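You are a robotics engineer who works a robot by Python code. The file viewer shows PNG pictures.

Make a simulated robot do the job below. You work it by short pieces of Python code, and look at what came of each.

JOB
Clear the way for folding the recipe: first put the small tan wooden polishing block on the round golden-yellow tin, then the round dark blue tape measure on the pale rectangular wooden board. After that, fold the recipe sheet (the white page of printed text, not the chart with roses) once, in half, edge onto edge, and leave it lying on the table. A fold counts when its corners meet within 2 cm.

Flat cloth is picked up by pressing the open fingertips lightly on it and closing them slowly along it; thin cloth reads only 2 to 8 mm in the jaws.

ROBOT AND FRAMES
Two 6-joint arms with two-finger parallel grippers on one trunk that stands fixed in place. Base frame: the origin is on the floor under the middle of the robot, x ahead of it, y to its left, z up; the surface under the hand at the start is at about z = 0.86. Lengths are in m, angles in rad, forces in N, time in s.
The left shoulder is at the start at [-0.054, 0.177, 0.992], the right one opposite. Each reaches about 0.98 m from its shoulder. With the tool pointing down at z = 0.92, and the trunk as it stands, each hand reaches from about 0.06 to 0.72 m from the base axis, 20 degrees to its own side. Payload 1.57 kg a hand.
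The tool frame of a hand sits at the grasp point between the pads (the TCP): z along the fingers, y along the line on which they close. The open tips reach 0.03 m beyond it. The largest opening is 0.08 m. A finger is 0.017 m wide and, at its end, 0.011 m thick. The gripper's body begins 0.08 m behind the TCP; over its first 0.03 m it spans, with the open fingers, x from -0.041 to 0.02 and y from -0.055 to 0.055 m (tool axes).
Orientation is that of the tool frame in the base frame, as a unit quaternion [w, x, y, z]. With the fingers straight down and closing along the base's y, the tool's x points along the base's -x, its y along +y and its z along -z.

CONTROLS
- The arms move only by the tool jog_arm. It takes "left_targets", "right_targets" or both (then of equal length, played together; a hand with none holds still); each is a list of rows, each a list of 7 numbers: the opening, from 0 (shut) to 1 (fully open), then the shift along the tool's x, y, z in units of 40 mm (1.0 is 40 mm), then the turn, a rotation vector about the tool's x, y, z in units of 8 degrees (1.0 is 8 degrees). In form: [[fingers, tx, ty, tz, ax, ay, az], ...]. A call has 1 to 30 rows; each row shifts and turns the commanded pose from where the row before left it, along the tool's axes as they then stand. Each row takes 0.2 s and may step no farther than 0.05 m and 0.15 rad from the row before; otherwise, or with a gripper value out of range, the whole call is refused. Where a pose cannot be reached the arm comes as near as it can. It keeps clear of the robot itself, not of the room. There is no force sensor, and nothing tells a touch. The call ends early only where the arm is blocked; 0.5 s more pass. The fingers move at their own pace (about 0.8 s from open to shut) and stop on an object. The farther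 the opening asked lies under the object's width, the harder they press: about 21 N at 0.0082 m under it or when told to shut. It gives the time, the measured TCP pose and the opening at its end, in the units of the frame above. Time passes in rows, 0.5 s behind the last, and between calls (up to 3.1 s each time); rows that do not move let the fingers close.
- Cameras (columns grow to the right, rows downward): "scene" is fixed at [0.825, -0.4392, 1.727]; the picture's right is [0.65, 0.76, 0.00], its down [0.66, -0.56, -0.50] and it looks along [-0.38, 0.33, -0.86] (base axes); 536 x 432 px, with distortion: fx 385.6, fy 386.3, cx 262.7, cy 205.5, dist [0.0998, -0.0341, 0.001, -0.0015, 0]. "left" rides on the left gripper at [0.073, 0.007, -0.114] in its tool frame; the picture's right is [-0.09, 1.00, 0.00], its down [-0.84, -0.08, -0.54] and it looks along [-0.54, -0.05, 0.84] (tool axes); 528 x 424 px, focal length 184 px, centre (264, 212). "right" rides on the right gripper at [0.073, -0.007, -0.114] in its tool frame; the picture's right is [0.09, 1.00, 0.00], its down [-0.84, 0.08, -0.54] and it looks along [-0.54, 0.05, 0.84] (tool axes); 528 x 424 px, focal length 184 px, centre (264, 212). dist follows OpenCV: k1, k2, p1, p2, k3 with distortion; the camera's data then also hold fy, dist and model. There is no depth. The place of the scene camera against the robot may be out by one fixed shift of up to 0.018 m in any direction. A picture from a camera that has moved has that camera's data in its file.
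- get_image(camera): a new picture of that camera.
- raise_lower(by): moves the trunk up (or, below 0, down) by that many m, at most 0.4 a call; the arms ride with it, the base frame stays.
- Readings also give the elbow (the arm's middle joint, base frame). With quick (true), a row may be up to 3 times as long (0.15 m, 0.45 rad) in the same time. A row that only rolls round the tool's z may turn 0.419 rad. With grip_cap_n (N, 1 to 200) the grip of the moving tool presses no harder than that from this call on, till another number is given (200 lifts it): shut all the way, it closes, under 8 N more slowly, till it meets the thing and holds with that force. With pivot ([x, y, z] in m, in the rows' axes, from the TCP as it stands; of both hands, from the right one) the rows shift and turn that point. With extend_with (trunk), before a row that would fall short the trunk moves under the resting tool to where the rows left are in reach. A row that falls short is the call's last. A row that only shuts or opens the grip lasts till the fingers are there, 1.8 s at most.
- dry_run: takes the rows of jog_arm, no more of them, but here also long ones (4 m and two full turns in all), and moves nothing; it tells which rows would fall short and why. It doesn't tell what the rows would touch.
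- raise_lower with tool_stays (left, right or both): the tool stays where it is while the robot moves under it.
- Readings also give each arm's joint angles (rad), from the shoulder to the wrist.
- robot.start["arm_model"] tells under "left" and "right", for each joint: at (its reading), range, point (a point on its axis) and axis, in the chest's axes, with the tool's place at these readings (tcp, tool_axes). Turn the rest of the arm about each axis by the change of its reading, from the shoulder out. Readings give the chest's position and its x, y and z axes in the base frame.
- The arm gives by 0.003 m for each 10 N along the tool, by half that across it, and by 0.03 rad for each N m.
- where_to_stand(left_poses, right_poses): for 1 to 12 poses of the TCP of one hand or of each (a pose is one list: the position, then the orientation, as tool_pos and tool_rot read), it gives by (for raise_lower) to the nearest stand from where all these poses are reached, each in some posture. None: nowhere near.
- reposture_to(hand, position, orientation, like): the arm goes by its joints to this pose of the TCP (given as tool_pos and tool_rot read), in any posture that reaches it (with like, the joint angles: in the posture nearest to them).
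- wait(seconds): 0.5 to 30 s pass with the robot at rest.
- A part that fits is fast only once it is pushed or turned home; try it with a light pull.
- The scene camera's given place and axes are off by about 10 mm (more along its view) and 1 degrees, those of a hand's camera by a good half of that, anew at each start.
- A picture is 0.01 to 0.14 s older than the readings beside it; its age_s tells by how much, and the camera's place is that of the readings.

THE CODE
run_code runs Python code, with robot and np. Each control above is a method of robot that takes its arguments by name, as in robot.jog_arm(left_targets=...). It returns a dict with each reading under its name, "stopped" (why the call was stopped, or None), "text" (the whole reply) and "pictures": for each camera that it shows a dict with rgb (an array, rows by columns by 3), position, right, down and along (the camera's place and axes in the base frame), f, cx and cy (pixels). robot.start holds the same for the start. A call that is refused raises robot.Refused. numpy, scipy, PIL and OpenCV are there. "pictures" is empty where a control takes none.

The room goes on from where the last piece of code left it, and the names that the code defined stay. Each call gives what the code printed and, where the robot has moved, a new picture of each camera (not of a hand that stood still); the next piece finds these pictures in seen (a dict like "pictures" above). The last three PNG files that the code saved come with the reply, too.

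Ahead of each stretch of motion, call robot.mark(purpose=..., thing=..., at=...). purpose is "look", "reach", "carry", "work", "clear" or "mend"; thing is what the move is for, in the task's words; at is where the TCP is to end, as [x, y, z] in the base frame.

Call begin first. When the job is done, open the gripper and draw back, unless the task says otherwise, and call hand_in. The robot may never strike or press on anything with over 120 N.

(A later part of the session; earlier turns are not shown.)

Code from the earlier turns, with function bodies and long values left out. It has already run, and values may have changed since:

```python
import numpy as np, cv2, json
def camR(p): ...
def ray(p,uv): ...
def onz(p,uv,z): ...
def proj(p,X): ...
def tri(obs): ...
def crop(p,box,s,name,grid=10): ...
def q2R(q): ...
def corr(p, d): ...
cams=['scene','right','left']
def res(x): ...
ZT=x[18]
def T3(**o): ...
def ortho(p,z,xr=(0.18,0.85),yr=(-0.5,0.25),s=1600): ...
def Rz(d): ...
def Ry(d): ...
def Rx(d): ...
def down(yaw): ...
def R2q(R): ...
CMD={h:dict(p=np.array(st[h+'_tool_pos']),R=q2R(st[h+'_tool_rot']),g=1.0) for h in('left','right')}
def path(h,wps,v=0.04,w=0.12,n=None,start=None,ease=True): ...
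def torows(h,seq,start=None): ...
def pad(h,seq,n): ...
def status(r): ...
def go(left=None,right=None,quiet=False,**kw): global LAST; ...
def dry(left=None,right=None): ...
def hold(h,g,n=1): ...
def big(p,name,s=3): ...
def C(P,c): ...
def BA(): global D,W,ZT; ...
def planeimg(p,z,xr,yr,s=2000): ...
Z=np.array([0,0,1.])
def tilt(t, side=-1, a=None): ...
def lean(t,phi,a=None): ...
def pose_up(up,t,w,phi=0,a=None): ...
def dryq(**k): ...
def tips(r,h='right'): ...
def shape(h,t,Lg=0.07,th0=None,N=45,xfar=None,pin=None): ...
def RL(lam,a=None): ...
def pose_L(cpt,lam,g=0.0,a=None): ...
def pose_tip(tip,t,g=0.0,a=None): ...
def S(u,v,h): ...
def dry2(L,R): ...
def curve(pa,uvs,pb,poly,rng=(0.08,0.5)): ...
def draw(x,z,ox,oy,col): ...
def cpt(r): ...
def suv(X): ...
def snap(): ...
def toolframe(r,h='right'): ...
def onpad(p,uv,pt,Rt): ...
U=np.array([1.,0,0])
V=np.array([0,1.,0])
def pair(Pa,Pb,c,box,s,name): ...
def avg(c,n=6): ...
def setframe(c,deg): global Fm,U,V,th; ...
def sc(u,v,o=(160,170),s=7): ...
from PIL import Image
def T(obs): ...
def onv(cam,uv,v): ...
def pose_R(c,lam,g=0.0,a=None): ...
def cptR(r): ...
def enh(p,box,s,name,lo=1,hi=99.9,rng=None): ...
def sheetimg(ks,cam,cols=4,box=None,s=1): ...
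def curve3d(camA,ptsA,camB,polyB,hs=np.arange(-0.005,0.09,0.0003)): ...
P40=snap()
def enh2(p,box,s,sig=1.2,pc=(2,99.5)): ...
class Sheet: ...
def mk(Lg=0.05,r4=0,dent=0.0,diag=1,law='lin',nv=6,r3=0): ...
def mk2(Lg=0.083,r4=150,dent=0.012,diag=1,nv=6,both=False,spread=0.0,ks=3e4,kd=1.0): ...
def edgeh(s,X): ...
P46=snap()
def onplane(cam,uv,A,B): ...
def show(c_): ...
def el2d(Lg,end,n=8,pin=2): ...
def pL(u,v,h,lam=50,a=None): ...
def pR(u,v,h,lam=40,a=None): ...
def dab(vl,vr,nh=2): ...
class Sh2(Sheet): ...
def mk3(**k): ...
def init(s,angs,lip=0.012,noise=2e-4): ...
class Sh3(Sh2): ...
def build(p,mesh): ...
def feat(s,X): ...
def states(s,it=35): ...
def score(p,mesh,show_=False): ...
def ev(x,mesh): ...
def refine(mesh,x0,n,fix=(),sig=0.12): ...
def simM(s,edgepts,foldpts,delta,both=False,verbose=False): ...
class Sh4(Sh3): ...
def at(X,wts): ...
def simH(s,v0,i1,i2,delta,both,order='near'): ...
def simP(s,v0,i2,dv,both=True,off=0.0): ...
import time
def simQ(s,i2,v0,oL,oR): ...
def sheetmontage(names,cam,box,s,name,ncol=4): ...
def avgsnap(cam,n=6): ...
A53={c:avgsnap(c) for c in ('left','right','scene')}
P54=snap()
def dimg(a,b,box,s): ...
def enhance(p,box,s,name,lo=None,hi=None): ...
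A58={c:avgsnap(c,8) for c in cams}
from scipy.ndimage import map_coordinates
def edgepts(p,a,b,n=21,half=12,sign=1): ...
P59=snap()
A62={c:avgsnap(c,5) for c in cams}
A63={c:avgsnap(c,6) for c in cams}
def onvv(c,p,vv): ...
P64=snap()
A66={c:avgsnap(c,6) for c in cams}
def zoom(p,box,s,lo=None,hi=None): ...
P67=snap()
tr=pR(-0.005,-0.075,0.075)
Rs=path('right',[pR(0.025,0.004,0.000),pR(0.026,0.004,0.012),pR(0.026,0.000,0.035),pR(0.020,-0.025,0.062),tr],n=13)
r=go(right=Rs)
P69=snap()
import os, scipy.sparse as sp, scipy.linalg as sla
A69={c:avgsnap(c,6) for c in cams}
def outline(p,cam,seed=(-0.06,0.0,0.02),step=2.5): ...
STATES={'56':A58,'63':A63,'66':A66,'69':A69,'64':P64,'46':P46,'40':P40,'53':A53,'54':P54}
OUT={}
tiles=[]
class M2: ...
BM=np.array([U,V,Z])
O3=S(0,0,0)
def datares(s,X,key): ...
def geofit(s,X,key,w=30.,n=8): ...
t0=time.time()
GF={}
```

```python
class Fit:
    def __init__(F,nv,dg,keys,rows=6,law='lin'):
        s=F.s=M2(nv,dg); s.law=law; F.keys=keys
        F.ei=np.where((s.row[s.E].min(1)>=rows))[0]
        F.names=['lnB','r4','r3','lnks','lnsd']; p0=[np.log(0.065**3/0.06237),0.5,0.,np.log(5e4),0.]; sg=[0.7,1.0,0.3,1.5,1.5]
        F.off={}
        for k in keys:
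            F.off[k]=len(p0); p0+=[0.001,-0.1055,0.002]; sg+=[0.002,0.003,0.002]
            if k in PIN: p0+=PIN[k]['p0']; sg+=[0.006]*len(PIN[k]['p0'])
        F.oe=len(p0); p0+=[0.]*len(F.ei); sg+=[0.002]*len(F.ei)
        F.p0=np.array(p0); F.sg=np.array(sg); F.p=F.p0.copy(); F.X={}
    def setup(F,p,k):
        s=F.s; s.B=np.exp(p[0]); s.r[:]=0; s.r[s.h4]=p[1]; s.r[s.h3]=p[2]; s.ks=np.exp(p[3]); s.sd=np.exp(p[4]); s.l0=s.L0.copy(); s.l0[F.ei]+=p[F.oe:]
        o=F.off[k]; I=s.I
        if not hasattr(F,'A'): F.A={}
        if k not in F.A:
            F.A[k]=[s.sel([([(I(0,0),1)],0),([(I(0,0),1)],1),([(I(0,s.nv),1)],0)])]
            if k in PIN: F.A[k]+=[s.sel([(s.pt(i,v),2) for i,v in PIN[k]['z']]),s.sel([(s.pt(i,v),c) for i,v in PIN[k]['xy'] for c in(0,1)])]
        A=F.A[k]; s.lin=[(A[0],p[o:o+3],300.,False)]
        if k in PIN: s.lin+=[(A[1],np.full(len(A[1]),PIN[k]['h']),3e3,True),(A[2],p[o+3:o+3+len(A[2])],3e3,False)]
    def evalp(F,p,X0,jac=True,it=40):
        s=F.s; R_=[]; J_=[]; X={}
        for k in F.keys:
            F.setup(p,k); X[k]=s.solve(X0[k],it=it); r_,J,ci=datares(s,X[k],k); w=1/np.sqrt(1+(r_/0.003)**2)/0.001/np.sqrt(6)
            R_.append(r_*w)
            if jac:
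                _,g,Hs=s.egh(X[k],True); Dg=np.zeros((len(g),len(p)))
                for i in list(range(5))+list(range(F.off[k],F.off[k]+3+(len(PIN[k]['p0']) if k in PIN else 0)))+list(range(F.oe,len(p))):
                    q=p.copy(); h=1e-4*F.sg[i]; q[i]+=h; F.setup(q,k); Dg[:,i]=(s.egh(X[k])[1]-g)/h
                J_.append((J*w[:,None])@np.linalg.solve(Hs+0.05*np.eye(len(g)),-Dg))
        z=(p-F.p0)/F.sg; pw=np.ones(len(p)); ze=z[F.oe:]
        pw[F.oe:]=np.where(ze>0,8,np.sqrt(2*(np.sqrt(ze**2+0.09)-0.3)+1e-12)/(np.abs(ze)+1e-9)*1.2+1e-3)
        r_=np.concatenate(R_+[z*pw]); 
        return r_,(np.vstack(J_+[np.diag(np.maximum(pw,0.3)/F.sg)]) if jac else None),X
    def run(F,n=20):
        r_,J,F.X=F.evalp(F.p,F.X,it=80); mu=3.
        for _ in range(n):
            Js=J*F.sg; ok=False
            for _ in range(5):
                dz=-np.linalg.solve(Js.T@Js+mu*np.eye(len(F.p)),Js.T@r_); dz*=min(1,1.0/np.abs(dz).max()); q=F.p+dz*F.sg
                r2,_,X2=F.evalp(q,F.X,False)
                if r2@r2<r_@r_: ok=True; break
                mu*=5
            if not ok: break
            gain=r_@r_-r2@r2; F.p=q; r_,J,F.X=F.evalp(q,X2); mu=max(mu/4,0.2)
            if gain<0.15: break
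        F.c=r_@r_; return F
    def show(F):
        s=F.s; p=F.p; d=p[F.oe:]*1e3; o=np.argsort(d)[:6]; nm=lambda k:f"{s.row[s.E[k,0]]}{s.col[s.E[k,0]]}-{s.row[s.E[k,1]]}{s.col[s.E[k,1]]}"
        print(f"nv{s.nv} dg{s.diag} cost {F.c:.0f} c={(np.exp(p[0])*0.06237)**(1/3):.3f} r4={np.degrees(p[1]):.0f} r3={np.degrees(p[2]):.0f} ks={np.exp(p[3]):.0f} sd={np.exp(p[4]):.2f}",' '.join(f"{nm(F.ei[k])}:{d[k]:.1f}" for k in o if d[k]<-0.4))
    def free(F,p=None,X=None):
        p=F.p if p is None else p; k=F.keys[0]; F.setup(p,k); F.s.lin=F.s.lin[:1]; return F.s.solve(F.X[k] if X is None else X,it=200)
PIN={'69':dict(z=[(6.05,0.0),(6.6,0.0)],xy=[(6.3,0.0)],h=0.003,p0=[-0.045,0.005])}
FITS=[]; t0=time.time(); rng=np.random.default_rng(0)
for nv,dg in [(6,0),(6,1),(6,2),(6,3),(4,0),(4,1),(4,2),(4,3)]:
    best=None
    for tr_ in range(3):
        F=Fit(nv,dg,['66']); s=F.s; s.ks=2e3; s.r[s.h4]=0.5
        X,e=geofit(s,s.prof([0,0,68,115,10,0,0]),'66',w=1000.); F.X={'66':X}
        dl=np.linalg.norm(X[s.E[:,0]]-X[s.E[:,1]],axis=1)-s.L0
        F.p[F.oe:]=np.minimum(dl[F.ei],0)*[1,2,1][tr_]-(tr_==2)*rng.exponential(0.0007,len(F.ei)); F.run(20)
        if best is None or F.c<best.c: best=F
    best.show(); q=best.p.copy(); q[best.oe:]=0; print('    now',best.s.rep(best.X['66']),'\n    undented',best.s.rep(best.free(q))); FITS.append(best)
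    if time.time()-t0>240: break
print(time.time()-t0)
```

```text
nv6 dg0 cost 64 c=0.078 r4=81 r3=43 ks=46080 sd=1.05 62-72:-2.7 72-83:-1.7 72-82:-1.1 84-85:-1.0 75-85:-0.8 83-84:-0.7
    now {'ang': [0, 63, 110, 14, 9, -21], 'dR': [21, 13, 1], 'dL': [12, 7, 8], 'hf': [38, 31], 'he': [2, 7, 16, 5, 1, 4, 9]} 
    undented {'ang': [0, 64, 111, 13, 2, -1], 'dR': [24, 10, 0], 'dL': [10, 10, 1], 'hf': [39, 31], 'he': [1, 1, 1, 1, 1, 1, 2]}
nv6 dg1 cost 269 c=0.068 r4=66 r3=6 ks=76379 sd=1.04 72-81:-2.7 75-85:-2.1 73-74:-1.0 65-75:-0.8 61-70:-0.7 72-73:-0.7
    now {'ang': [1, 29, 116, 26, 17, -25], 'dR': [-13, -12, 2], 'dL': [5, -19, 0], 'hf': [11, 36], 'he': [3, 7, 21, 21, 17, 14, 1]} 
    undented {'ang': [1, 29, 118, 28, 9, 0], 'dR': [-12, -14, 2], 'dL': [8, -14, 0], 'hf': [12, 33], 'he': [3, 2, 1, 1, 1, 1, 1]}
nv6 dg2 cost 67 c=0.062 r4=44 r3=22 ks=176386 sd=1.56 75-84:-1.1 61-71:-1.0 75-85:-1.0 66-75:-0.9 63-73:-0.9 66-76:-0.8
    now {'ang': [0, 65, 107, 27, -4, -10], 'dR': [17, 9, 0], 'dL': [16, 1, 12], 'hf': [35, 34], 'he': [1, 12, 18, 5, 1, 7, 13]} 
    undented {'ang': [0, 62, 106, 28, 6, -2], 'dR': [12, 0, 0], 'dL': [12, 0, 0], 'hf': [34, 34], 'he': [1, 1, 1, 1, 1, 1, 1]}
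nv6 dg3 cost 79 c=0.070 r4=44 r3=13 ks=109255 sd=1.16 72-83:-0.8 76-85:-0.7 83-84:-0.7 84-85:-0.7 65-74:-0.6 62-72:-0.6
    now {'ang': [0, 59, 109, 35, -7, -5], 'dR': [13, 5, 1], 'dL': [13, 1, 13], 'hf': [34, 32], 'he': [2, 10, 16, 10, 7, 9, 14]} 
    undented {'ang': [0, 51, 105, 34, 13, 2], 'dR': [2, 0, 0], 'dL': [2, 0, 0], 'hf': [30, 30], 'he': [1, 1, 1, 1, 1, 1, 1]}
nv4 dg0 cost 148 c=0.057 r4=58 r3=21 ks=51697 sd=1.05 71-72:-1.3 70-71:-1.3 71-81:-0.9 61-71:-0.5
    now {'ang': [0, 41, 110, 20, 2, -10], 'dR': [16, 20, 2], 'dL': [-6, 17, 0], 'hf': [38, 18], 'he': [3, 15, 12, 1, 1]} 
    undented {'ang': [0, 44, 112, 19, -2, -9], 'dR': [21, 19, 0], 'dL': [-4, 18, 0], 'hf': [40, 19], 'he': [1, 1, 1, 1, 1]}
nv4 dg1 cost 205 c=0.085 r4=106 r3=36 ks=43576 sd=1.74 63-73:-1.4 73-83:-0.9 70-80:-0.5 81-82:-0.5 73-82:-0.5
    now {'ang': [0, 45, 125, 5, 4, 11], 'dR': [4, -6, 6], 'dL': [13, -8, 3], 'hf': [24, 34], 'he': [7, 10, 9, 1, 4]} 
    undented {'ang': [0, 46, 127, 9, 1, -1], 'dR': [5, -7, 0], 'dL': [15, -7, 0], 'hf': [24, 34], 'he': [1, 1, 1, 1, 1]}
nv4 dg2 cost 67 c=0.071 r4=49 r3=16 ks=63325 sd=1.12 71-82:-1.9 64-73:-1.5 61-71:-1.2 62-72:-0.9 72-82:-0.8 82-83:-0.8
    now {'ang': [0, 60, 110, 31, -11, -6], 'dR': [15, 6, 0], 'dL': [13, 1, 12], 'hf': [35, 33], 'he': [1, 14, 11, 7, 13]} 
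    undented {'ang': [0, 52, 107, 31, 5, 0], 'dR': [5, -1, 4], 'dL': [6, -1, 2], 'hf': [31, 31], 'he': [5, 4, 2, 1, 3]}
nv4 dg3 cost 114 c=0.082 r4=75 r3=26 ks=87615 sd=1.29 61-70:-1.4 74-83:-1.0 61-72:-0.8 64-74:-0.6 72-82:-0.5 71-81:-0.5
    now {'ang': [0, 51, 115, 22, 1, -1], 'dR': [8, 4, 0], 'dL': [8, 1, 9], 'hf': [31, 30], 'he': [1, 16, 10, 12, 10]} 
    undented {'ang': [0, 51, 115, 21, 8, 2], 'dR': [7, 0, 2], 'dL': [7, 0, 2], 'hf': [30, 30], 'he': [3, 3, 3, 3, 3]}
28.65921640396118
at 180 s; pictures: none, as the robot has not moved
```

```python
for k,P in {'59':P59,'62':A62,'67':P67}.items():
    OUT[k]=[(C(P,c),outline(P[c],C(P,c))) for c in ('scene','left','right')]
PIN.update({
 '53':dict(z=[(6.17,0.085),(6.7,0.085),(6.17,-0.085),(6.7,-0.085)],xy=[(6.43,0.085),(6.43,-0.085)],h=0.003,p0=[-0.057,0.085,-0.058,-0.085]),
 '54':dict(z=[(6.05,0.083),(6.55,0.083),(5.95,-0.09),(6.45,-0.09)],xy=[],h=0.011,p0=[]),
 '59':dict(z=[(6.2,0.003),(6.75,0.003)],xy=[(6.5,0.003)],h=0.003,p0=[-0.040,0.013]),
 '64':dict(z=[(7.85,0.08),(7.8,-0.082)],xy=[(7.9,0.08),(7.9,-0.082)],h=0.001,p0=[0.011,0.087,0.018,-0.071]),
 '69':dict(z=[(6.05,-0.002),(6.6,-0.002)],xy=[(6.3,-0.002)],h=0.003,p0=[-0.045,0.005])})
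GRP={'53':0,'54':0,'56':0,'59':0,'63':1,'64':1,'66':1,'69':1}
INIT={'53':[0,3,15,168,0,-8,0],'54':[0,0,50,122,22,-5,-5],'56':[0,0,68,112,15,0,0],'59':[0,0,68,122,10,-20,-15],'63':[0,0,68,115,10,0,0],'64':[0,0,70,115,12,0,0],'66':[0,0,68,115,10,0,0],'69':[0,0,72,122,10,-25,-5]}
class Fit2(Fit):
    def __init__(F,nv,dg,keys,law='lin'):
        Fit.__init__(F,nv,dg,keys,rows=6,law=law); s=F.s
        F.ne=len(F.ei); F.eA=np.where((s.row[s.E].max(1)==8)&(np.abs(s.col[s.E]-nv/2).max(1)<=1))[0]
        F.p0=np.r_[F.p0,np.zeros(len(F.eA))]; F.sg=np.r_[F.sg,np.full(len(F.eA),0.006)]; F.p=F.p0.copy()
        F.Ac=s.sel([([(s.I(8-i,j),1),(s.I(i,j),-1)],2) for i in(5,6) for j in range(nv+1)]); F.A={}
    def setup(F,p,k):
        Fit.setup(F,p[:F.oe+F.ne],k); s=F.s
        if GRP[k]==0: s.l0[F.eA]+=p[F.oe+F.ne:]
        s.lin.append((F.Ac,np.full(len(F.Ac),-0.002),3e3,True))
    def start(F,rng,big=0.010):
        s=F.s; m=s.nv//2
        k=[n for n,e in enumerate(F.eA) if tuple(s.E[e])==(s.I(7,m),s.I(8,m))][0]; F.p[F.oe+F.ne+k]=-big
        for n,e in enumerate(F.eA):
            if s.isd[e] and s.I(8,m) in s.E[e]: F.p[F.oe+F.ne+n]=-big*rng.uniform(0.2,0.7)
        F.p[F.oe:F.oe+F.ne]=-rng.exponential(0.0004,F.ne); F.p[1]=rng.uniform(0.3,1.5); F.p[2]=F.p[1]*rng.uniform(0,0.5); F.p[0]+=F.p[1]*0.3
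        F.regeo()
    def regeo(F):
        s=F.s
        for key in F.keys:
            F.setup(F.p,key); ks=s.ks; base=s.lin; X=F.X.get(key)
            if X is None:
                X=s.prof(INIT[key])
                if key in('53','56','59'): X[s.I(8,s.nv//2),2]+=0.015
                X[:,2]=np.maximum(X[:,2],s.fl)
            for kk,w in((3e3,600.),(3e3,600.),(3e3,600.),(1e4,300.),(ks,100.),(ks,30.)):
                s.ks=kk; r_,J,_=datares(s,X,key); s.lin=base+[(J,J@X.ravel()-r_,w/(1+(r_/0.003)**2),False)]; X=s.solve(X,it=6)
            F.X[key]=X
    def show(F):
        s=F.s; p=F.p; d=p[F.oe:F.oe+F.ne]*1e3; o=np.argsort(d)[:7]; nm=lambda k:f"{s.row[s.E[k,0]]}{s.col[s.E[k,0]]}-{s.row[s.E[k,1]]}{s.col[s.E[k,1]]}"; dA=p[F.oe+F.ne:]*1e3
        print(f"nv{s.nv} dg{s.diag} {s.law} cost {F.c:.0f} c={(np.exp(p[0])*0.06237)**(1/3):.3f} r4={np.degrees(p[1]):.0f} r3={np.degrees(p[2]):.0f} ks={np.exp(p[3]):.0f} sd={np.exp(p[4]):.2f}",' '.join(f"{nm(F.ei[k])}:{d[k]:.1f}" for k in o if d[k]<-0.4),'| A:',' '.join(f"{nm(F.eA[k])}:{dA[k]:.1f}" for k in np.argsort(dA) if dA[k]<-0.5))
        print('     rms',{k:round(float(np.sqrt(np.mean(np.minimum(datares(s,F.X[k],k)[0]**2,0.008**2)))*1e3),1) for k in F.keys})
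KEYS=['66','63','69','64','56','53','54','59']
def trial(nv,dg,seed,law='lin'):
    rng=np.random.default_rng(seed); F=Fit2(nv,dg,KEYS,law); F.start(rng); F.run(12); c0,p0_,X0_=F.c,F.p.copy(),dict(F.X)
    F.regeo(); F.run(15)
    if F.c>c0: F.c,F.p,F.X=c0,p0_,X0_
    return F
F2=[]; t0=time.time()
for nv,dg in [(6,0),(6,2),(6,3),(4,0),(4,2),(4,3),(6,1)]:
    F=trial(nv,dg,0); F.show(); F2.append(F); print('     t',round(time.time()-t0))
    if time.time()-t0>200: break
```

```text
nv6 dg0 lin cost 718 c=0.077 r4=95 r3=38 ks=730159 sd=1.70 73-83:-2.3 74-84:-2.0 62-72:-1.7 72-82:-1.5 72-83:-1.1 63-73:-1.0 61-71:-0.9 | A: 82-83:-4.3 73-83:-4.2 74-84:-2.6 83-84:-1.1
     rms {'66': 1.2, '63': 1.0, '69': 1.2, '64': 0.7, '56': 1.6, '53': 0.6, '54': 1.8, '59': 1.4}
     t 30
nv6 dg2 lin cost 579 c=0.074 r4=70 r3=33 ks=349541 sd=0.45 62-71:-2.1 75-84:-2.0 63-73:-2.0 74-84:-2.0 66-75:-1.9 73-83:-1.9 62-72:-1.5 | A: 73-83:-4.9 72-82:-1.2 74-84:-1.0 73-82:-0.8 82-83:-0.8
     rms {'66': 1.2, '63': 1.1, '69': 1.3, '64': 0.6, '56': 1.5, '53': 0.7, '54': 0.9, '59': 1.3}
     t 46
nv6 dg3 lin cost 1123 c=0.075 r4=62 r3=12 ks=135878 sd=1.47 73-83:-2.7 74-84:-2.6 62-72:-1.9 65-74:-1.8 61-70:-1.6 74-83:-1.5 66-76:-1.3 | A: 73-83:-3.3 74-83:-3.0 74-84:-1.7 72-82:-1.2
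     rms {'66': 4.8, '63': 2.2, '69': 1.4, '64': 0.6, '56': 4.1, '53': 0.7, '54': 0.8, '59': 1.0}
     t 61
nv4 dg0 lin cost 588 c=0.095 r4=99 r3=51 ks=394883 sd=1.92 63-73:-3.4 72-82:-2.3 74-84:-2.3 62-72:-2.0 61-71:-1.6 60-71:-1.3 71-81:-1.1 | A: 72-82:-10.1 73-83:-2.9 71-82:-2.3 71-81:-2.2 72-83:-2.2
     rms {'66': 1.1, '63': 1.0, '69': 1.2, '64': 0.6, '56': 1.0, '53': 1.3, '54': 1.1, '59': 1.3}
     t 70
nv4 dg2 lin cost 638 c=0.081 r4=73 r3=32 ks=1009032 sd=1.71 62-72:-3.9 64-73:-3.6 71-82:-2.4 74-84:-2.1 62-71:-2.0 73-83:-2.0 64-74:-2.0 | A: 72-82:-4.9 73-82:-3.0 73-83:-1.7 71-82:-1.2 81-82:-0.9
     rms {'66': 1.0, '63': 1.4, '69': 1.1, '64': 0.6, '56': 1.5, '53': 0.9, '54': 1.1, '59': 1.4}
     t 78
nv4 dg3 lin cost 876 c=0.068 r4=67 r3=24 ks=1119748 sd=1.83 73-83:-2.9 74-83:-2.7 63-72:-2.3 72-82:-1.9 62-72:-1.6 63-73:-1.5 64-74:-1.5 | A: 72-82:-10.4 71-81:-2.2 72-83:-2.1 73-83:-1.5 72-81:-1.2
     rms {'66': 1.2, '63': 1.3, '69': 1.7, '64': 0.9, '56': 3.2, '53': 1.3, '54': 0.9, '59': 1.2}
     t 89
nv6 dg1 lin cost 1214 c=0.064 r4=58 r3=4 ks=160143 sd=1.20 74-84:-2.5 73-83:-1.8 65-75:-1.5 75-84:-1.3 63-73:-1.3 64-74:-1.2 70-71:-1.1 | A: 73-83:-3.6 74-83:-3.0 82-83:-2.8 73-82:-2.2 83-84:-1.8
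     rms {'66': 3.5, '63': 3.2, '69': 1.5, '64': 0.7, '56': 3.0, '53': 0.7, '54': 1.3, '59': 1.3}
     t 103
at 180 s; pictures: none, as the robot has not moved
```

```python
good=[F for F in F2 if F.c<750]
for F in good:
    s=F.s; F.show(); X=F.X['66']; print('  now      ',s.rep(X))
    q=F.p.copy(); q[F.oe:]=0; print('  undented ',s.rep(F.free(q)))
    q=F.p.copy(); q[2]=0; print('  r3=0     ',s.rep(F.free(q)))
    q=F.p.copy(); q[1]+=np.radians(25); print('  r4+25    ',s.rep(F.free(q)))
    for dlt in (0.016,0.012,0.008,0.004):
        F.setup(F.p,'66'); s.lin=s.lin[:1]; o=F.off['66']; s.lin[0]=(s.lin[0][0],np.array([0,-0.105,0]),3e3,False)
        A=s.sel([(s.pt(8,v),0) for v in np.linspace(-0.08,0.08,7)]); s.lin.append((A,np.full(7,dlt),3e3,True))
        X=s.solve(X,it=200); f=3e3*np.maximum(A@X.ravel()-dlt,0); print('  wall',dlt,'force/weight',round(f.sum(),2),np.round(f,2),s.rep(X))
```

```text
nv6 dg0 lin cost 718 c=0.077 r4=95 r3=38 ks=730159 sd=1.70 73-83:-2.3 74-84:-2.0 62-72:-1.7 72-82:-1.5 72-83:-1.1 63-73:-1.0 61-71:-0.9 | A: 82-83:-4.3 73-83:-4.2 74-84:-2.6 83-84:-1.1
     rms {'66': 1.2, '63': 1.0, '69': 1.2, '64': 0.7, '56': 1.6, '53': 0.6, '54': 1.8, '59': 1.4}
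  now       {'ang': [0, 51, 122, 14, -1, -7], 'dR': [15, 10, 0], 'dL': [7, 7, 8], 'hf': [35, 27], 'he': [1, 6, 5, 1, 1, 5, 9]}
  undented  {'ang': [0, 53, 123, 11, 1, -2], 'dR': [17, 7, 0], 'dL': [7, 7, 0], 'hf': [35, 27], 'he': [1, 1, 1, 1, 1, 1, 1]}
  r3=0      {'ang': [0, 19, 138, 23, -1, -7], 'dR': [3, 10, 0], 'dL': [-6, 7, 7], 'hf': [24, 8], 'he': [1, 7, 6, 2, 1, 4, 8]}
  r4+25     {'ang': [0, 40, 136, 13, -1, -7], 'dR': [8, 5, 0], 'dL': [5, 3, 8], 'hf': [28, 24], 'he': [1, 6, 6, 1, 1, 5, 9]}
  wall 0.016 force/weight 0.0 [0. 0. 0. 0. 0. 0. 0.] {'ang': [0, 51, 122, 14, -1, -7], 'dR': [15, 10, 0], 'dL': [7, 7, 8], 'hf': [35, 27], 'he': [1, 6, 5, 1, 1, 5, 9]}
  wall 0.012 force/weight 0.09 [0.09 0.   0.   0.   0.   0.   0.  ] {'ang': [0, 49, 124, 16, -1, -7], 'dR': [13, 8, 0], 'dL': [6, 6, 8], 'hf': [33, 27], 'he': [1, 6, 4, 1, 1, 5, 9]}
  wall 0.008 force/weight 0.28 [0.28 0.   0.   0.   0.   0.   0.  ] {'ang': [0, 45, 128, 18, -1, -7], 'dR': [9, 5, 0], 'dL': [6, 3, 9], 'hf': [29, 26], 'he': [1, 5, 4, 1, 1, 5, 10]}
  wall 0.004 force/weight 0.51 [0.48 0.   0.   0.   0.   0.   0.02] {'ang': [0, 40, 130, 23, -1, -7], 'dR': [4, 3, 0], 'dL': [5, 1, 8], 'hf': [25, 25], 'he': [1, 4, 4, 1, 1, 5, 9]}
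nv6 dg2 lin cost 579 c=0.074 r4=70 r3=33 ks=349541 sd=0.45 62-71:-2.1 75-84:-2.0 63-73:-2.0 74-84:-2.0 66-75:-1.9 73-83:-1.9 62-72:-1.5 | A: 73-83:-4.9 72-82:-1.2 74-84:-1.0 73-82:-0.8 82-83:-0.8
     rms {'66': 1.2, '63': 1.1, '69': 1.3, '64': 0.6, '56': 1.5, '53': 0.7, '54': 0.9, '59': 1.3}
  now       {'ang': [0, 63, 112, 20, 0, -5], 'dR': [16, 7, 2], 'dL': [13, 4, 6], 'hf': [35, 34], 'he': [3, 7, 5, 2, 1, 3, 7]}
  undented  {'ang': [0, 62, 111, 20, 6, 0], 'dR': [13, 0, 0], 'dL': [13, 0, 0], 'hf': [34, 34], 'he': [1, 1, 1, 1, 1, 1, 1]}
  r3=0      {'ang': [0, 24, 124, 30, 1, -5], 'dR': [0, 8, 36], 'dL': [-5, 3, 35], 'hf': [18, 15], 'he': [37, 40, 35, 30, 28, 31, 36]}
  r4+25     {'ang': [0, 49, 128, 15, 0, -5], 'dR': [10, 6, 0], 'dL': [7, 3, 4], 'hf': [30, 29], 'he': [1, 6, 5, 2, 1, 2, 5]}
  wall 0.016 force/weight 0.0 [0. 0. 0. 0. 0. 0. 0.] {'ang': [0, 62, 112, 20, 0, -5], 'dR': [16, 7, 2], 'dL': [13, 3, 6], 'hf': [34, 34], 'he': [3, 7, 5, 2, 1, 3, 7]}
  wall 0.012 force/weight 0.09 [0.09 0.   0.   0.   0.   0.   0.  ] {'ang': [0, 59, 114, 22, 0, -4], 'dR': [12, 5, 0], 'dL': [13, 1, 7], 'hf': [32, 34], 'he': [1, 5, 4, 1, 1, 4, 8]}
  wall 0.008 force/weight 0.22 [0.17 0.   0.   0.   0.   0.   0.05] {'ang': [0, 53, 116, 26, 1, -4], 'dR': [8, 4, 0], 'dL': [9, 0, 7], 'hf': [30, 32], 'he': [1, 5, 4, 1, 1, 4, 8]}
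  wall 0.004 force/weight 0.36 [0.26 0.   0.   0.   0.   0.   0.11] {'ang': [0, 47, 117, 32, 1, -4], 'dR': [4, 4, 0], 'dL': [6, 0, 7], 'hf': [27, 30], 'he': [1, 4, 3, 1, 1, 3, 8]}
nv4 dg0 lin cost 588 c=0.095 r4=99 r3=51 ks=394883 sd=1.92 63-73:-3.4 72-82:-2.3 74-84:-2.3 62-72:-2.0 61-71:-1.6 60-71:-1.3 71-81:-1.1 | A: 72-82:-10.1 73-83:-2.9 71-82:-2.3 71-81:-2.2 72-83:-2.2
     rms {'66': 1.1, '63': 1.0, '69': 1.2, '64': 0.6, '56': 1.0, '53': 1.3, '54': 1.1, '59': 1.3}
  now       {'ang': [0, 60, 114, 9, 9, -11], 'dR': [18, 10, 0], 'dL': [8, 6, 5], 'hf': [36, 32], 'he': [1, 11, 5, 1, 6]}
  undented  {'ang': [0, 62, 115, 7, 1, 0], 'dR': [22, 7, 0], 'dL': [12, 7, 1], 'hf': [39, 32], 'he': [1, 1, 1, 1, 2]}
  r3=0      {'ang': [0, 8, 121, 15, 9, -11], 'dR': [-11, 11, 65], 'dL': [-25, 7, 71], 'hf': [13, 3], 'he': [66, 76, 69, 67, 72]}
  r4+25     {'ang': [0, 50, 129, 6, 9, -11], 'dR': [9, 5, 0], 'dL': [6, 1, 5], 'hf': [30, 29], 'he': [1, 11, 5, 1, 6]}
  wall 0.016 force/weight 0.03 [0.03 0.   0.   0.   0.   0.   0.  ] {'ang': [0, 60, 114, 9, 9, -11], 'dR': [17, 10, 0], 'dL': [8, 6, 5], 'hf': [36, 32], 'he': [1, 11, 5, 1, 6]}
  wall 0.012 force/weight 0.3 [0.3 0.  0.  0.  0.  0.  0. ] {'ang': [0, 56, 118, 11, 9, -11], 'dR': [13, 7, 0], 'dL': [7, 3, 5], 'hf': [33, 31], 'he': [1, 10, 4, 1, 6]}
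  wall 0.008 force/weight 0.6 [0.6 0.  0.  0.  0.  0.  0. ] {'ang': [0, 52, 120, 15, 10, -11], 'dR': [9, 5, 0], 'dL': [7, 1, 6], 'hf': [31, 31], 'he': [1, 10, 4, 1, 7]}
  wall 0.004 force/weight 0.92 [0.44 0.47 0.   0.   0.   0.   0.  ] {'ang': [0, 48, 121, 20, 10, -12], 'dR': [4, 4, 0], 'dL': [5, 0, 8], 'hf': [28, 29], 'he': [1, 10, 5, 3, 9]}
nv4 dg2 lin cost 638 c=0.081 r4=73 r3=32 ks=1009032 sd=1.71 62-72:-3.9 64-73:-3.6 71-82:-2.4 74-84:-2.1 62-71:-2.0 73-83:-2.0 64-74:-2.0 | A: 72-82:-4.9 73-82:-3.0 73-83:-1.7 71-82:-1.2 81-82:-0.9
     rms {'66': 1.0, '63': 1.4, '69': 1.1, '64': 0.6, '56': 1.5, '53': 0.9, '54': 1.1, '59': 1.4}
  now       {'ang': [0, 60, 113, 18, 0, -9], 'dR': [16, 7, 0], 'dL': [11, 3, 12], 'hf': [35, 33], 'he': [1, 13, 7, 7, 13]}
  undented  {'ang': [0, 59, 112, 20, 3, 0], 'dR': [12, 0, 1], 'dL': [13, 0, 2], 'hf': [33, 33], 'he': [2, 2, 1, 1, 3]}
  r3=0      {'ang': [0, 9, 108, 23, 2, -9], 'dR': [-33, 8, 100], 'dL': [-47, 3, 104], 'hf': [9, 6], 'he': [101, 107, 99, 99, 105]}
  r4+25     {'ang': [0, 48, 129, 13, 0, -10], 'dR': [10, 6, 0], 'dL': [5, 3, 5], 'hf': [30, 27], 'he': [1, 8, 2, 1, 6]}
  wall 0.016 force/weight 0.0 [0. 0. 0. 0. 0. 0. 0.] {'ang': [0, 61, 114, 19, 0, -8], 'dR': [16, 7, 0], 'dL': [11, 3, 8], 'hf': [35, 33], 'he': [1, 11, 5, 4, 9]}
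  wall 0.012 force/weight 0.08 [0.08 0.   0.   0.   0.   0.   0.  ] {'ang': [0, 58, 115, 22, 0, -8], 'dR': [13, 4, 0], 'dL': [11, 1, 10], 'hf': [32, 33], 'he': [1, 11, 5, 5, 11]}
  wall 0.008 force/weight 0.2 [0.18 0.   0.   0.   0.   0.   0.01] {'ang': [0, 54, 116, 26, 1, -8], 'dR': [8, 2, 0], 'dL': [10, -2, 10], 'hf': [30, 32], 'he': [1, 11, 5, 4, 11]}
  wall 0.004 force/weight 0.37 [0.2  0.09 0.   0.   0.   0.   0.08] {'ang': [0, 49, 117, 31, 1, -9], 'dR': [4, 2, 0], 'dL': [6, -2, 6], 'hf': [28, 30], 'he': [1, 10, 3, 1, 7]}
at 180 s; pictures: none, as the robot has not moved
```

```python
cs,cl,cr=C(A66,'scene'),C(A66,'left'),C(A66,'right')
Image.fromarray(np.hstack([np.array(Image.fromarray(a).resize((480,480),Image.BICUBIC)) for a in (P64['left']['rgb'][40:80,195:235],P64['left']['rgb'][160:200,205:245],P64['right']['rgb'][40:80,295:335])])).save('a.png')
c4l,c4r=C(P64,'left'),C(P64,'right')
print('top near-left ',np.round(tri([(c4l,(229.5,173.5)),(c4r,(312,54.5)),(cs,(274,256.5))])[0],4))
print('top near-right',np.round(tri([(c4l,(215,55.5)),(c4r,(327,225)),(cs,(222,297.5))])[0],4))
for c,uv in ((c4l,(233,183.5)),(c4l,(221,73)),(c4r,(304.5,70)),(c4r,(320,222))): print(np.round(onz(c,uv,ZT+0.001),4))
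print(np.round(S(0.001,-0.106,0),4),np.round(S(0.001,0.105,0),4))
Image.fromarray(np.hstack([np.array(Image.fromarray(a).resize((480,480),Image.BICUBIC)) for a in (P64['right']['rgb'][200:240,305:345],A66['scene']['rgb'][245:265,264:284],A66['scene']['rgb'][288:308,214:234])])).save('b.png')
```

```text
top near-left  [ 0.5622 -0.1823  0.8774]
top near-right [ 0.5624 -0.3363  0.8781]
[ 0.5619 -0.1807  0.8607]
[ 0.56   -0.332   0.8607]
[ 0.5616 -0.1805  0.8607]
[ 0.5647 -0.3322  0.8607]
[ 0.4955 -0.3459  0.86  ] [ 0.5179 -0.1361  0.86  ]
at 180 s; pictures: a.png, b.png
```

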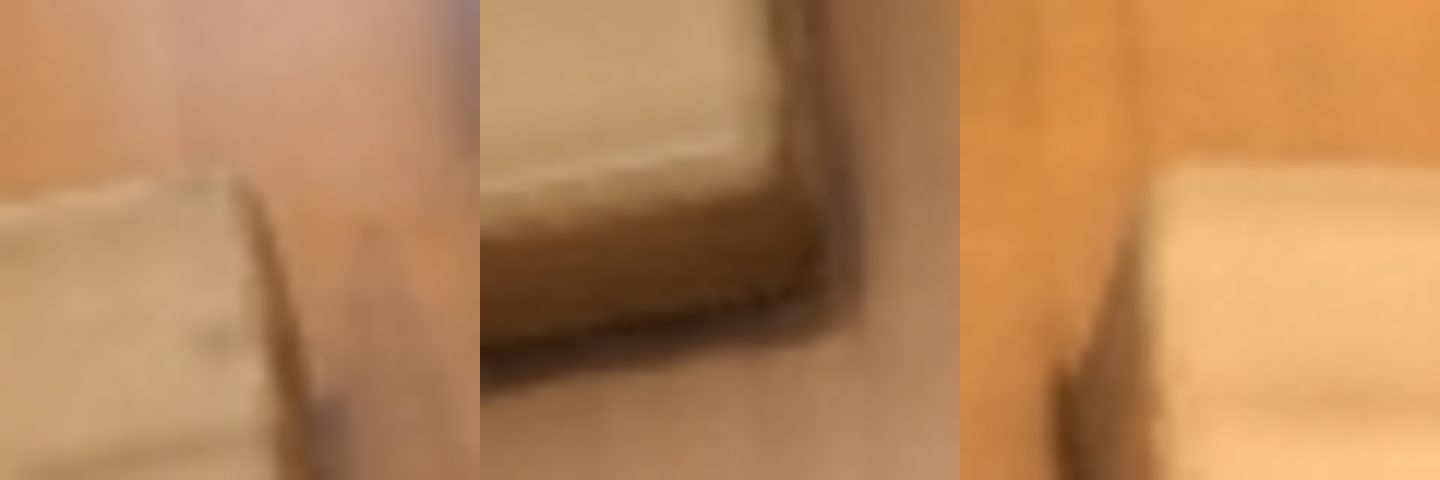

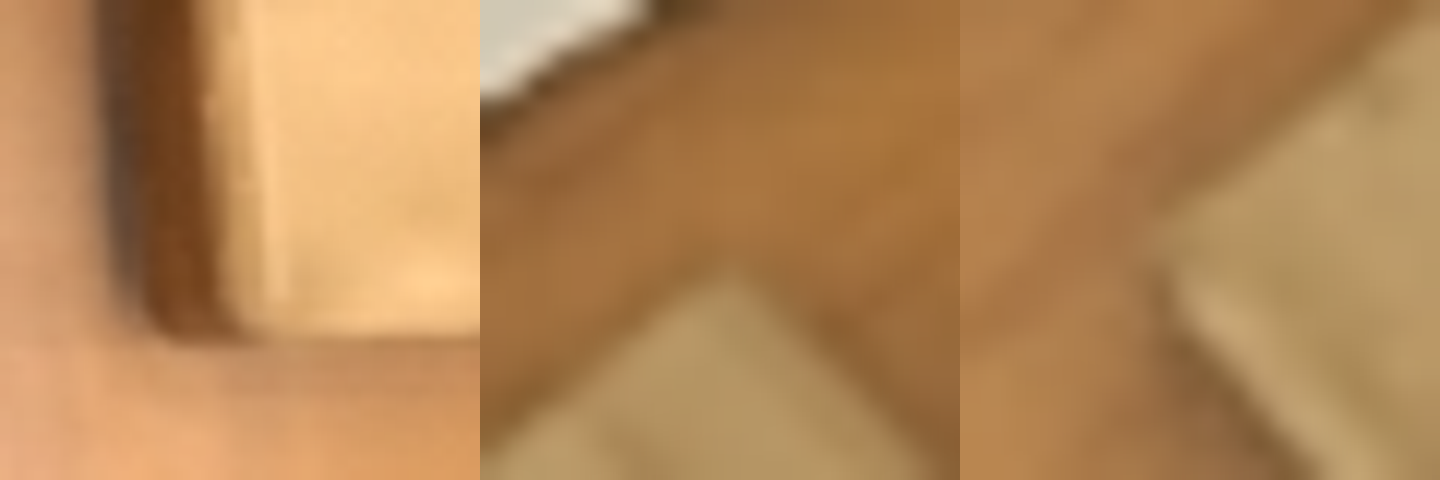

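```python
vv=0.053
arc=[(-0.108,0.038),(-0.114,0.032),(-0.121,0.026),(-0.126,0.019),(-0.130,0.010),(-0.132,0.002)]
tl=pL(-0.132,vv,-0.020); tr=pR(-0.134,-vv,-0.020)
Ls=path('left',[pL(-0.047,0.004,0.004),pL(-0.052,0.010,0.030),pL(-0.072,0.030,0.052),pL(-0.100,vv,0.052)],n=11)
Rs=path('right',[pR(-0.060,-0.062,0.068),pR(-0.102,-vv,0.052)],n=11)
Ls+=path('left',[pL(u,vv,h) for u,h in arc],n=11,start=Ls[-1]); Rs+=path('right',[pR(u-0.002,-vv,h) for u,h in arc],n=11,start=Rs[-1])
dry2(Ls,Rs)
robot.mark(purpose="work",thing="recipe sheet: close the fold and press the crease",at=[float(x) for x in tr[0]])
r=go(left=Ls,right=Rs)
print(suv(cptR(r)), suv(cpt(r)))
P70=snap()
crop(P70['scene'],(160,170,300,300),5,'a.png')
big(P70['left'],'b.png',2); big(P70['right'],'c.png',2)
```

```text
left pos [ 0.3823 -0.1544  0.8862] err [ 0.3  1.8 -1.6] rot err [-0.19 -0.08 -0.03] w 0.0001 q [-0.351, 0.419, 0.0, 2.309, 0.834, 1.295, 1.625]
right pos [ 0.3687 -0.293   0.8893] err [ 3.2 -1.5 -1.1] rot err [-0.01 -0.24 -0.11] w 0.0 q [0.579, 0.368, 0.0, 2.244, 0.703, 1.772, 1.119]
t 184.6 stopped None chest [-0.0849, -0.0012, 0.9974]
[-0.1305 -0.0541  0.0009] [-0.1318  0.0547  0.0005]
at 185 s; pictures: scene, right, left, a.png, b.png, c.png
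```

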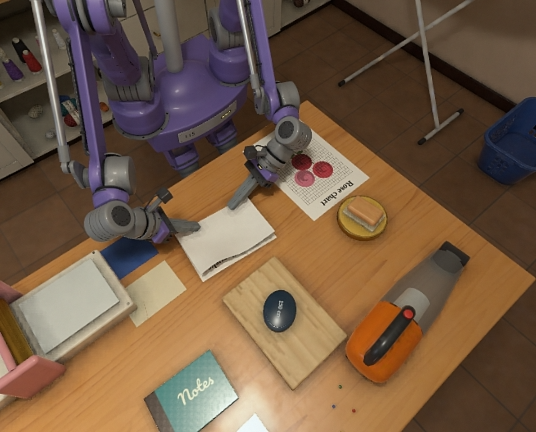

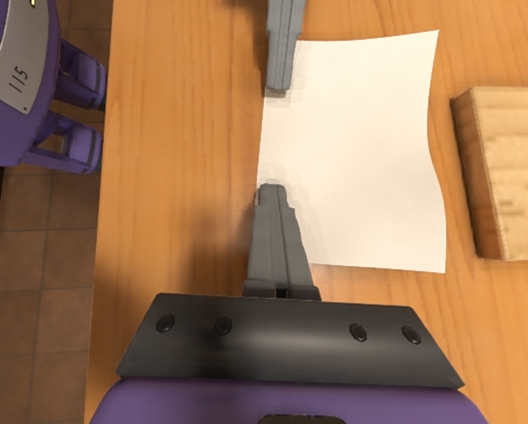

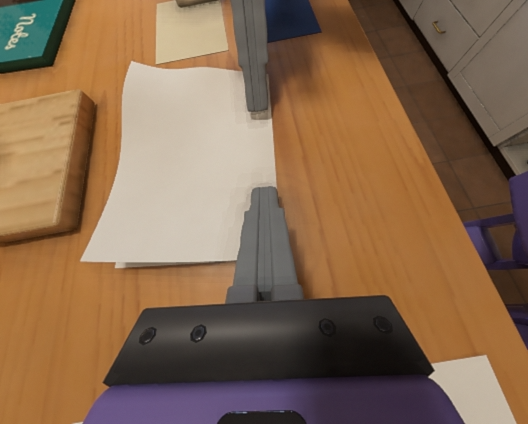

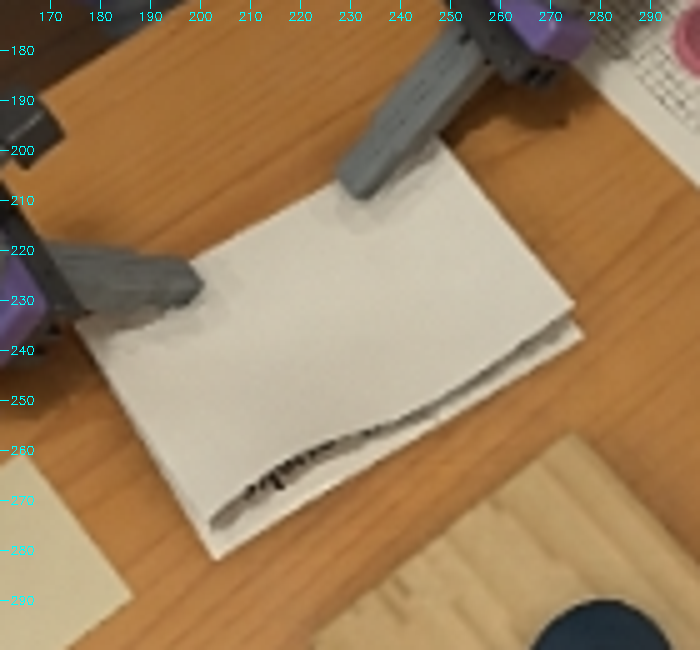

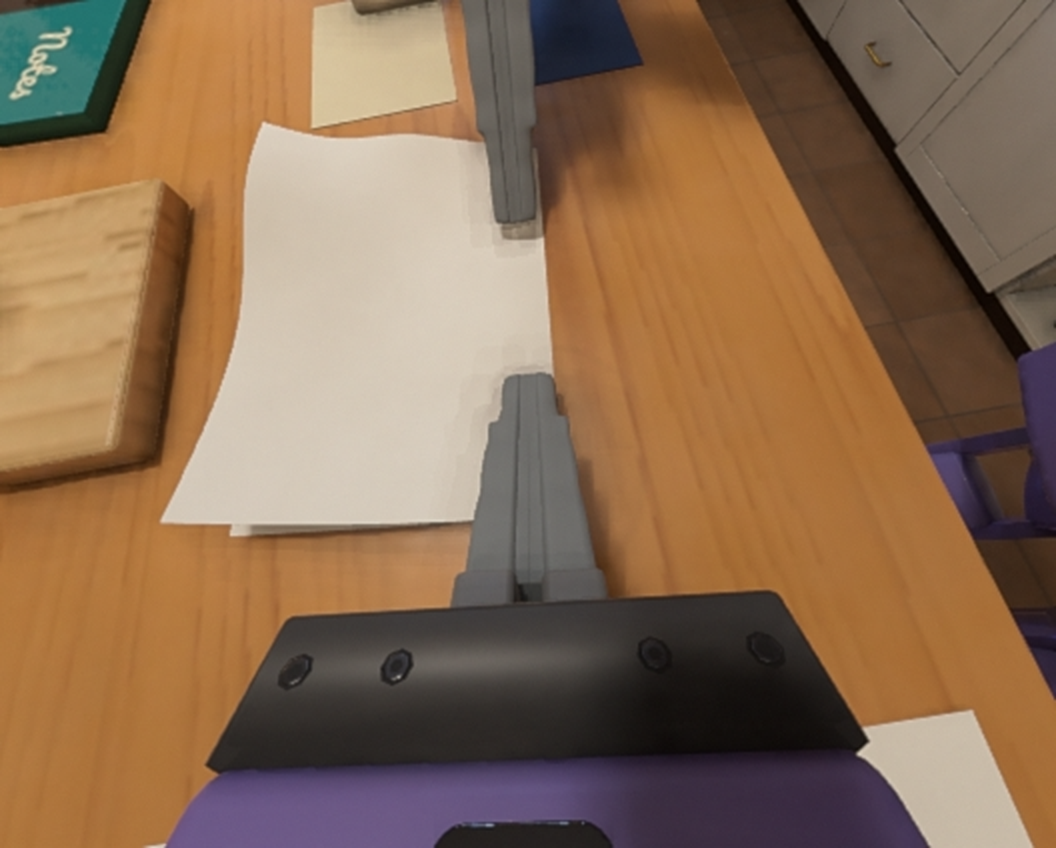

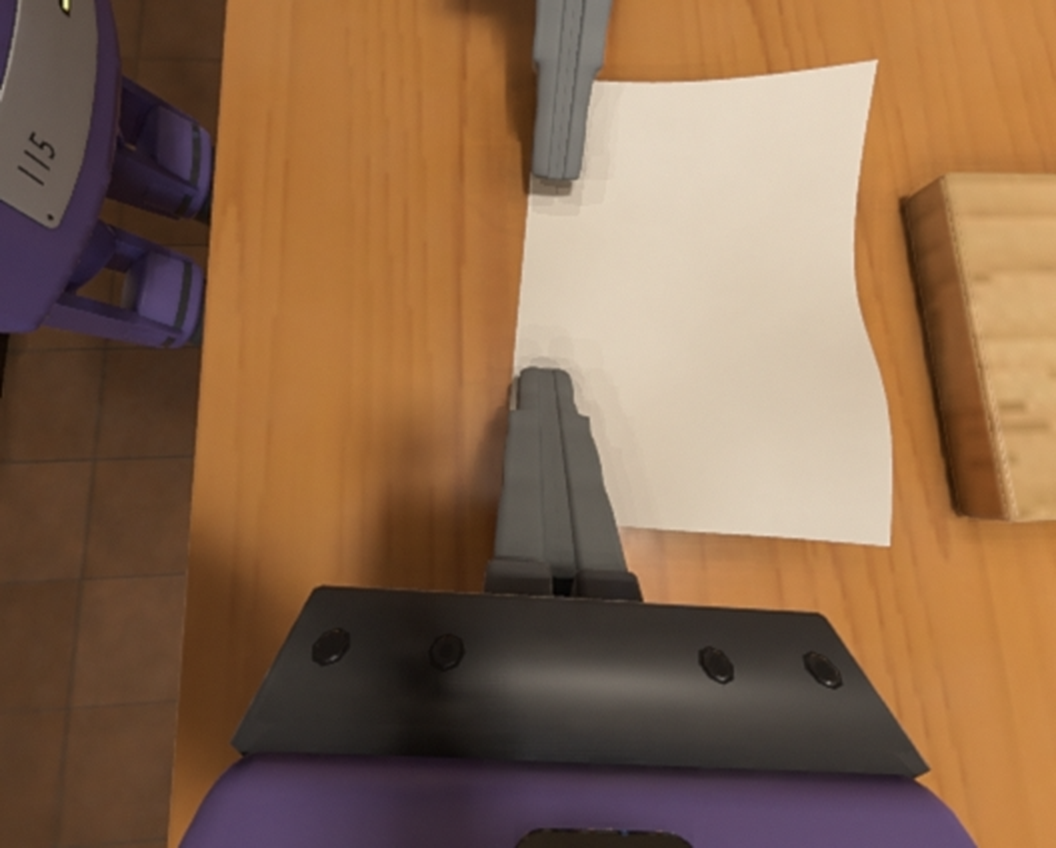

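```python
r=go(left=path('left',[tl],n=5,ease=False),right=path('right',[tr],n=5,ease=False))
print(suv(cptR(r)), suv(cpt(r)))
P71=snap()
w=robot.wait(seconds=6); print(w['text'][:200])
P72=snap()
sheetmontage(['P70','P71','P72'],'scene',(160,170,300,300),3.5,'a.png',ncol=3)
sheetmontage(['P70','P71','P72'],'left',(50,20,330,290),1.8,'b.png',ncol=3)
sheetmontage(['P70','P71','P72'],'right',(220,10,500,290),1.8,'c.png',ncol=3)
```

```text
left pos [ 0.3853 -0.1541  0.8859] err [ 3.3  2.1 20.1] rot err [-3.23  0.21  0.62] w 0.0001 q [-0.333, 0.443, 0.0, 2.335, 0.894, 1.299, 1.604]
right pos [ 0.3722 -0.2966  0.8886] err [ 6.7 -5.1 20.2] rot err [ 2.29 -0.95 -0.16] w 0.0 q [0.595, 0.394, 0.0, 2.253, 0.744, 1.791, 1.114]
t 186.9 stopped stopped in row 5 (right hand): the arm was blocked; the commanded pose is now the measured one chest [-0.0863, 0.0005, 0.9949]
clock: 186.9
left_tool_pos: [0.3853, -0.1541, 0.8859]
left_tool_rot: [-0.331, -0.601, 0.662, -0.302]
left_width: 0.0001
left_joint angles: [-0.333, 0.443, 0.0, 2.335, 0.894, 1.299, 1.604]
left_elbow: [0.1289, 0.127, 1.2763]
right_tool_pos: [0.3722, -0.2966, 0.8886]
right_tool_rot: [-0.237, 0.693, 0.624, 0.273]
right_width: 0.0
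right_joint angles: [0.595, 0.394, 0.0, 2.253, 0.744, 1.791, 1.114]
right_elbow: [0.0977, -0.2498, 1.2893]
left joints allow a turn about the tool's z of: [4.538, -1.396]
right joints allow a turn about the tool's z of: [1.745, -4.014]
trunk travel left (down, up): [-0.276, 0.052]
chest position: [-0.0863, 0.0005, 0.9949]
chest axes: [[0.9899, -0.0001, -0.1417], [0.0, 1.0, -0.0003], [0.1417, 0.0003, 0.9899]]
stopped in row 5 (right hand): the arm was blocked; the commanded pose is now the measured one
[-0.1264 -0.0562  0.0007] [-0.1287  0.054   0.0011]
clock: 193.7
left_tool_pos: [0.3853, -0.1544, 0.886]
left_tool_rot: [-0.328, -0.602, 0.664, -0.299]
left_width: 0.0001
left_joint angles: [-0.337, 0.442, 0.0, 2.335, 0.883, 1.295, 1.609]
left_elbow: [
at 194 s; pictures: scene, right, left, a.png, b.png, c.png
```

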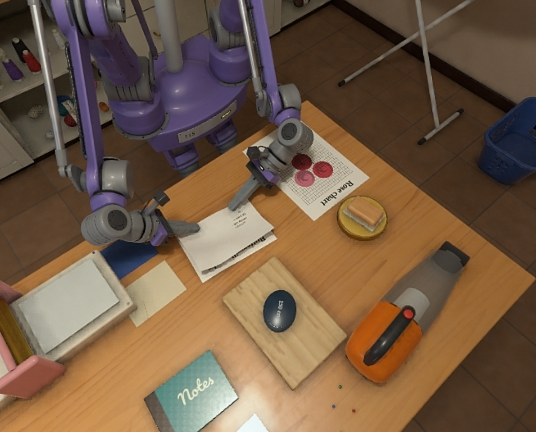

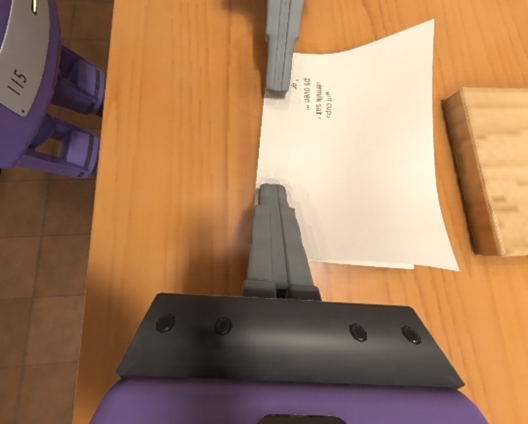

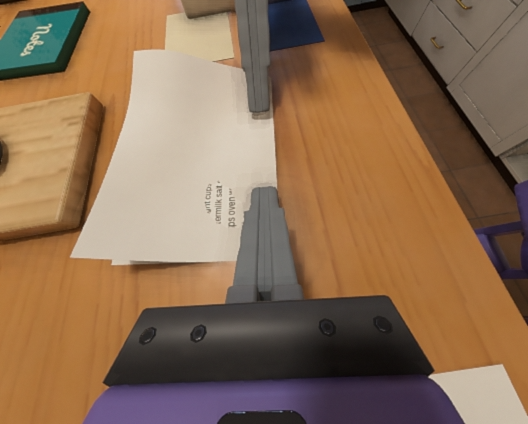

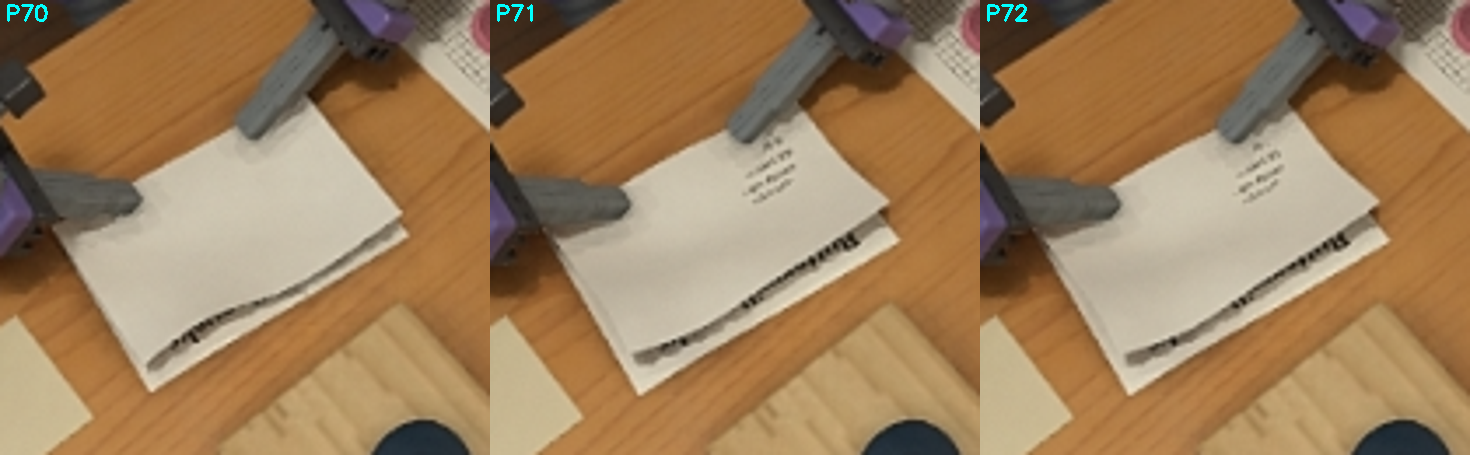

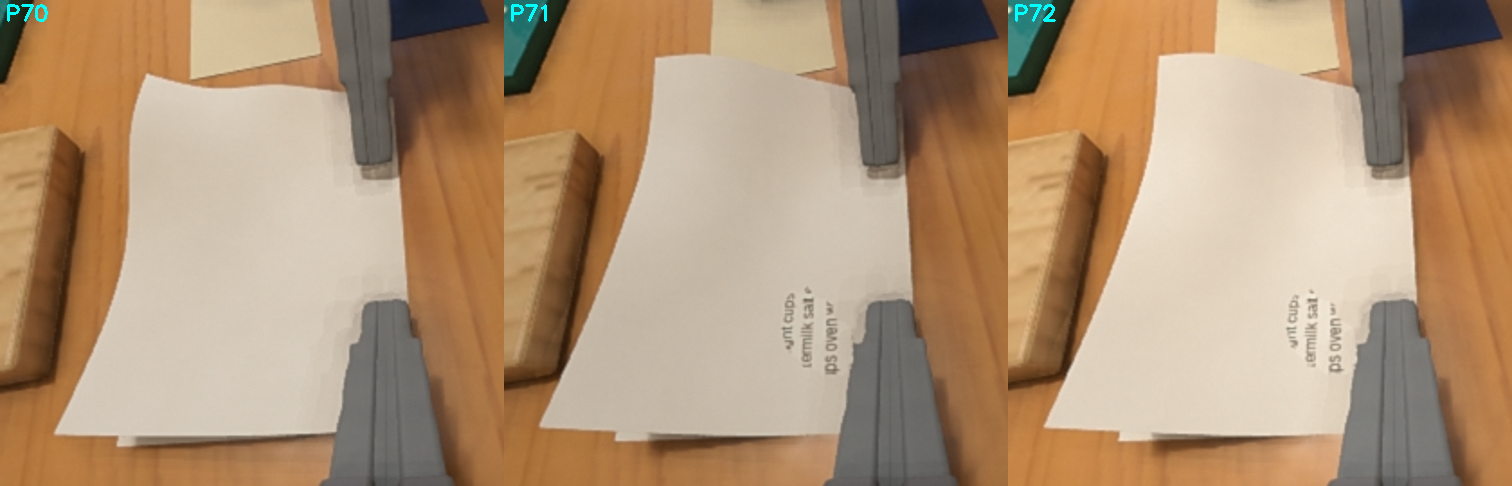

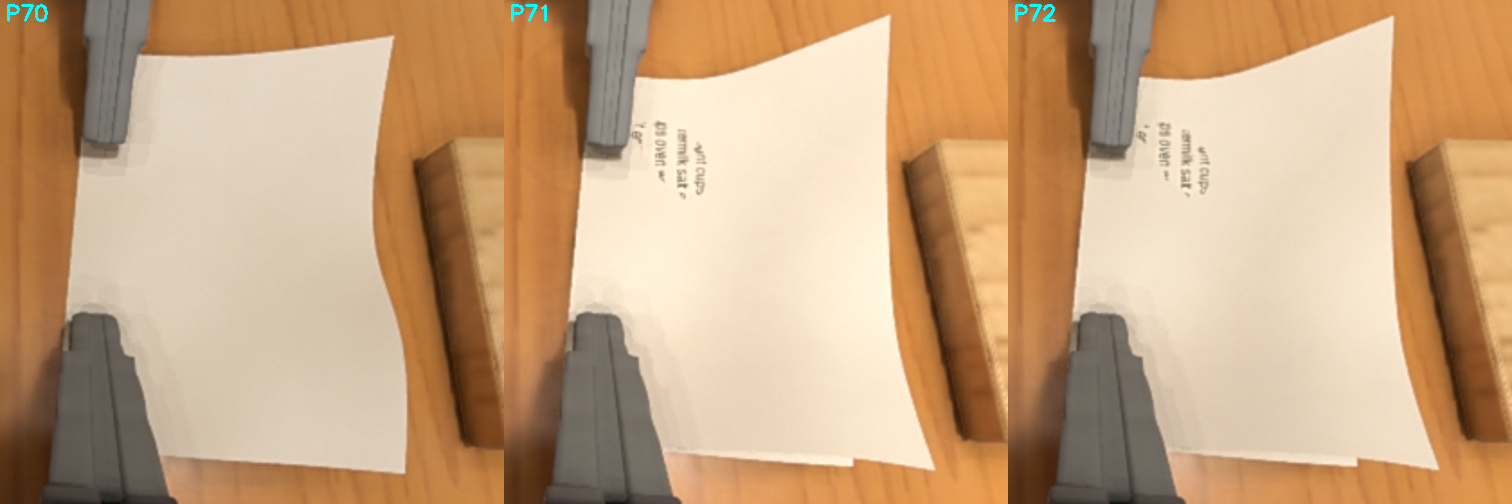

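```python
for h in ('left','right'):
    CMD[h].update(p=np.array(r[h+'_tool_pos']),R=q2R(r[h+'_tool_rot']),g=0.0)
tl=pL(-0.085,0.080,0.050)
robot.mark(purpose="work",thing="recipe sheet: hold the folded half down",at=[float(x) for x in pL(-0.055,0.085,0.0)[0]])
r=go(left=path('left',[pL(-0.128,0.055,0.012),pL(-0.120,0.062,0.038),tl],n=9))
print(suv(cptR(r)), suv(cpt(r)))
P73=snap()
crop(P73['scene'],(160,170,300,300),5,'a.png')
crop(P73['left'],(120,20,400,280),3,'b.png'); crop(P73['right'],(220,10,500,290),3,'c.png')
```

```text
left pos [ 0.4316 -0.1368  0.9334] err [ 0.  -2.4 -2.4] rot err [ 0.61 -0.05 -0.07] w 0.0001 q [-0.293, 0.405, 0.0, 2.1, 0.829, 1.34, 1.59]
right pos [ 0.3726 -0.2965  0.8887] err [0.4 0.1 0.1] rot err [-0.32  0.2  -0.02] w 0.0 q [0.593, 0.393, 0.0, 2.255, 0.737, 1.791, 1.115]
t 195.8 stopped None chest [-0.0838, 0.0001, 0.9964]
[-0.1261 -0.0562  0.0007] [-0.0847  0.0778  0.0474]
at 196 s; pictures: scene, left, a.png, b.png, c.png
```

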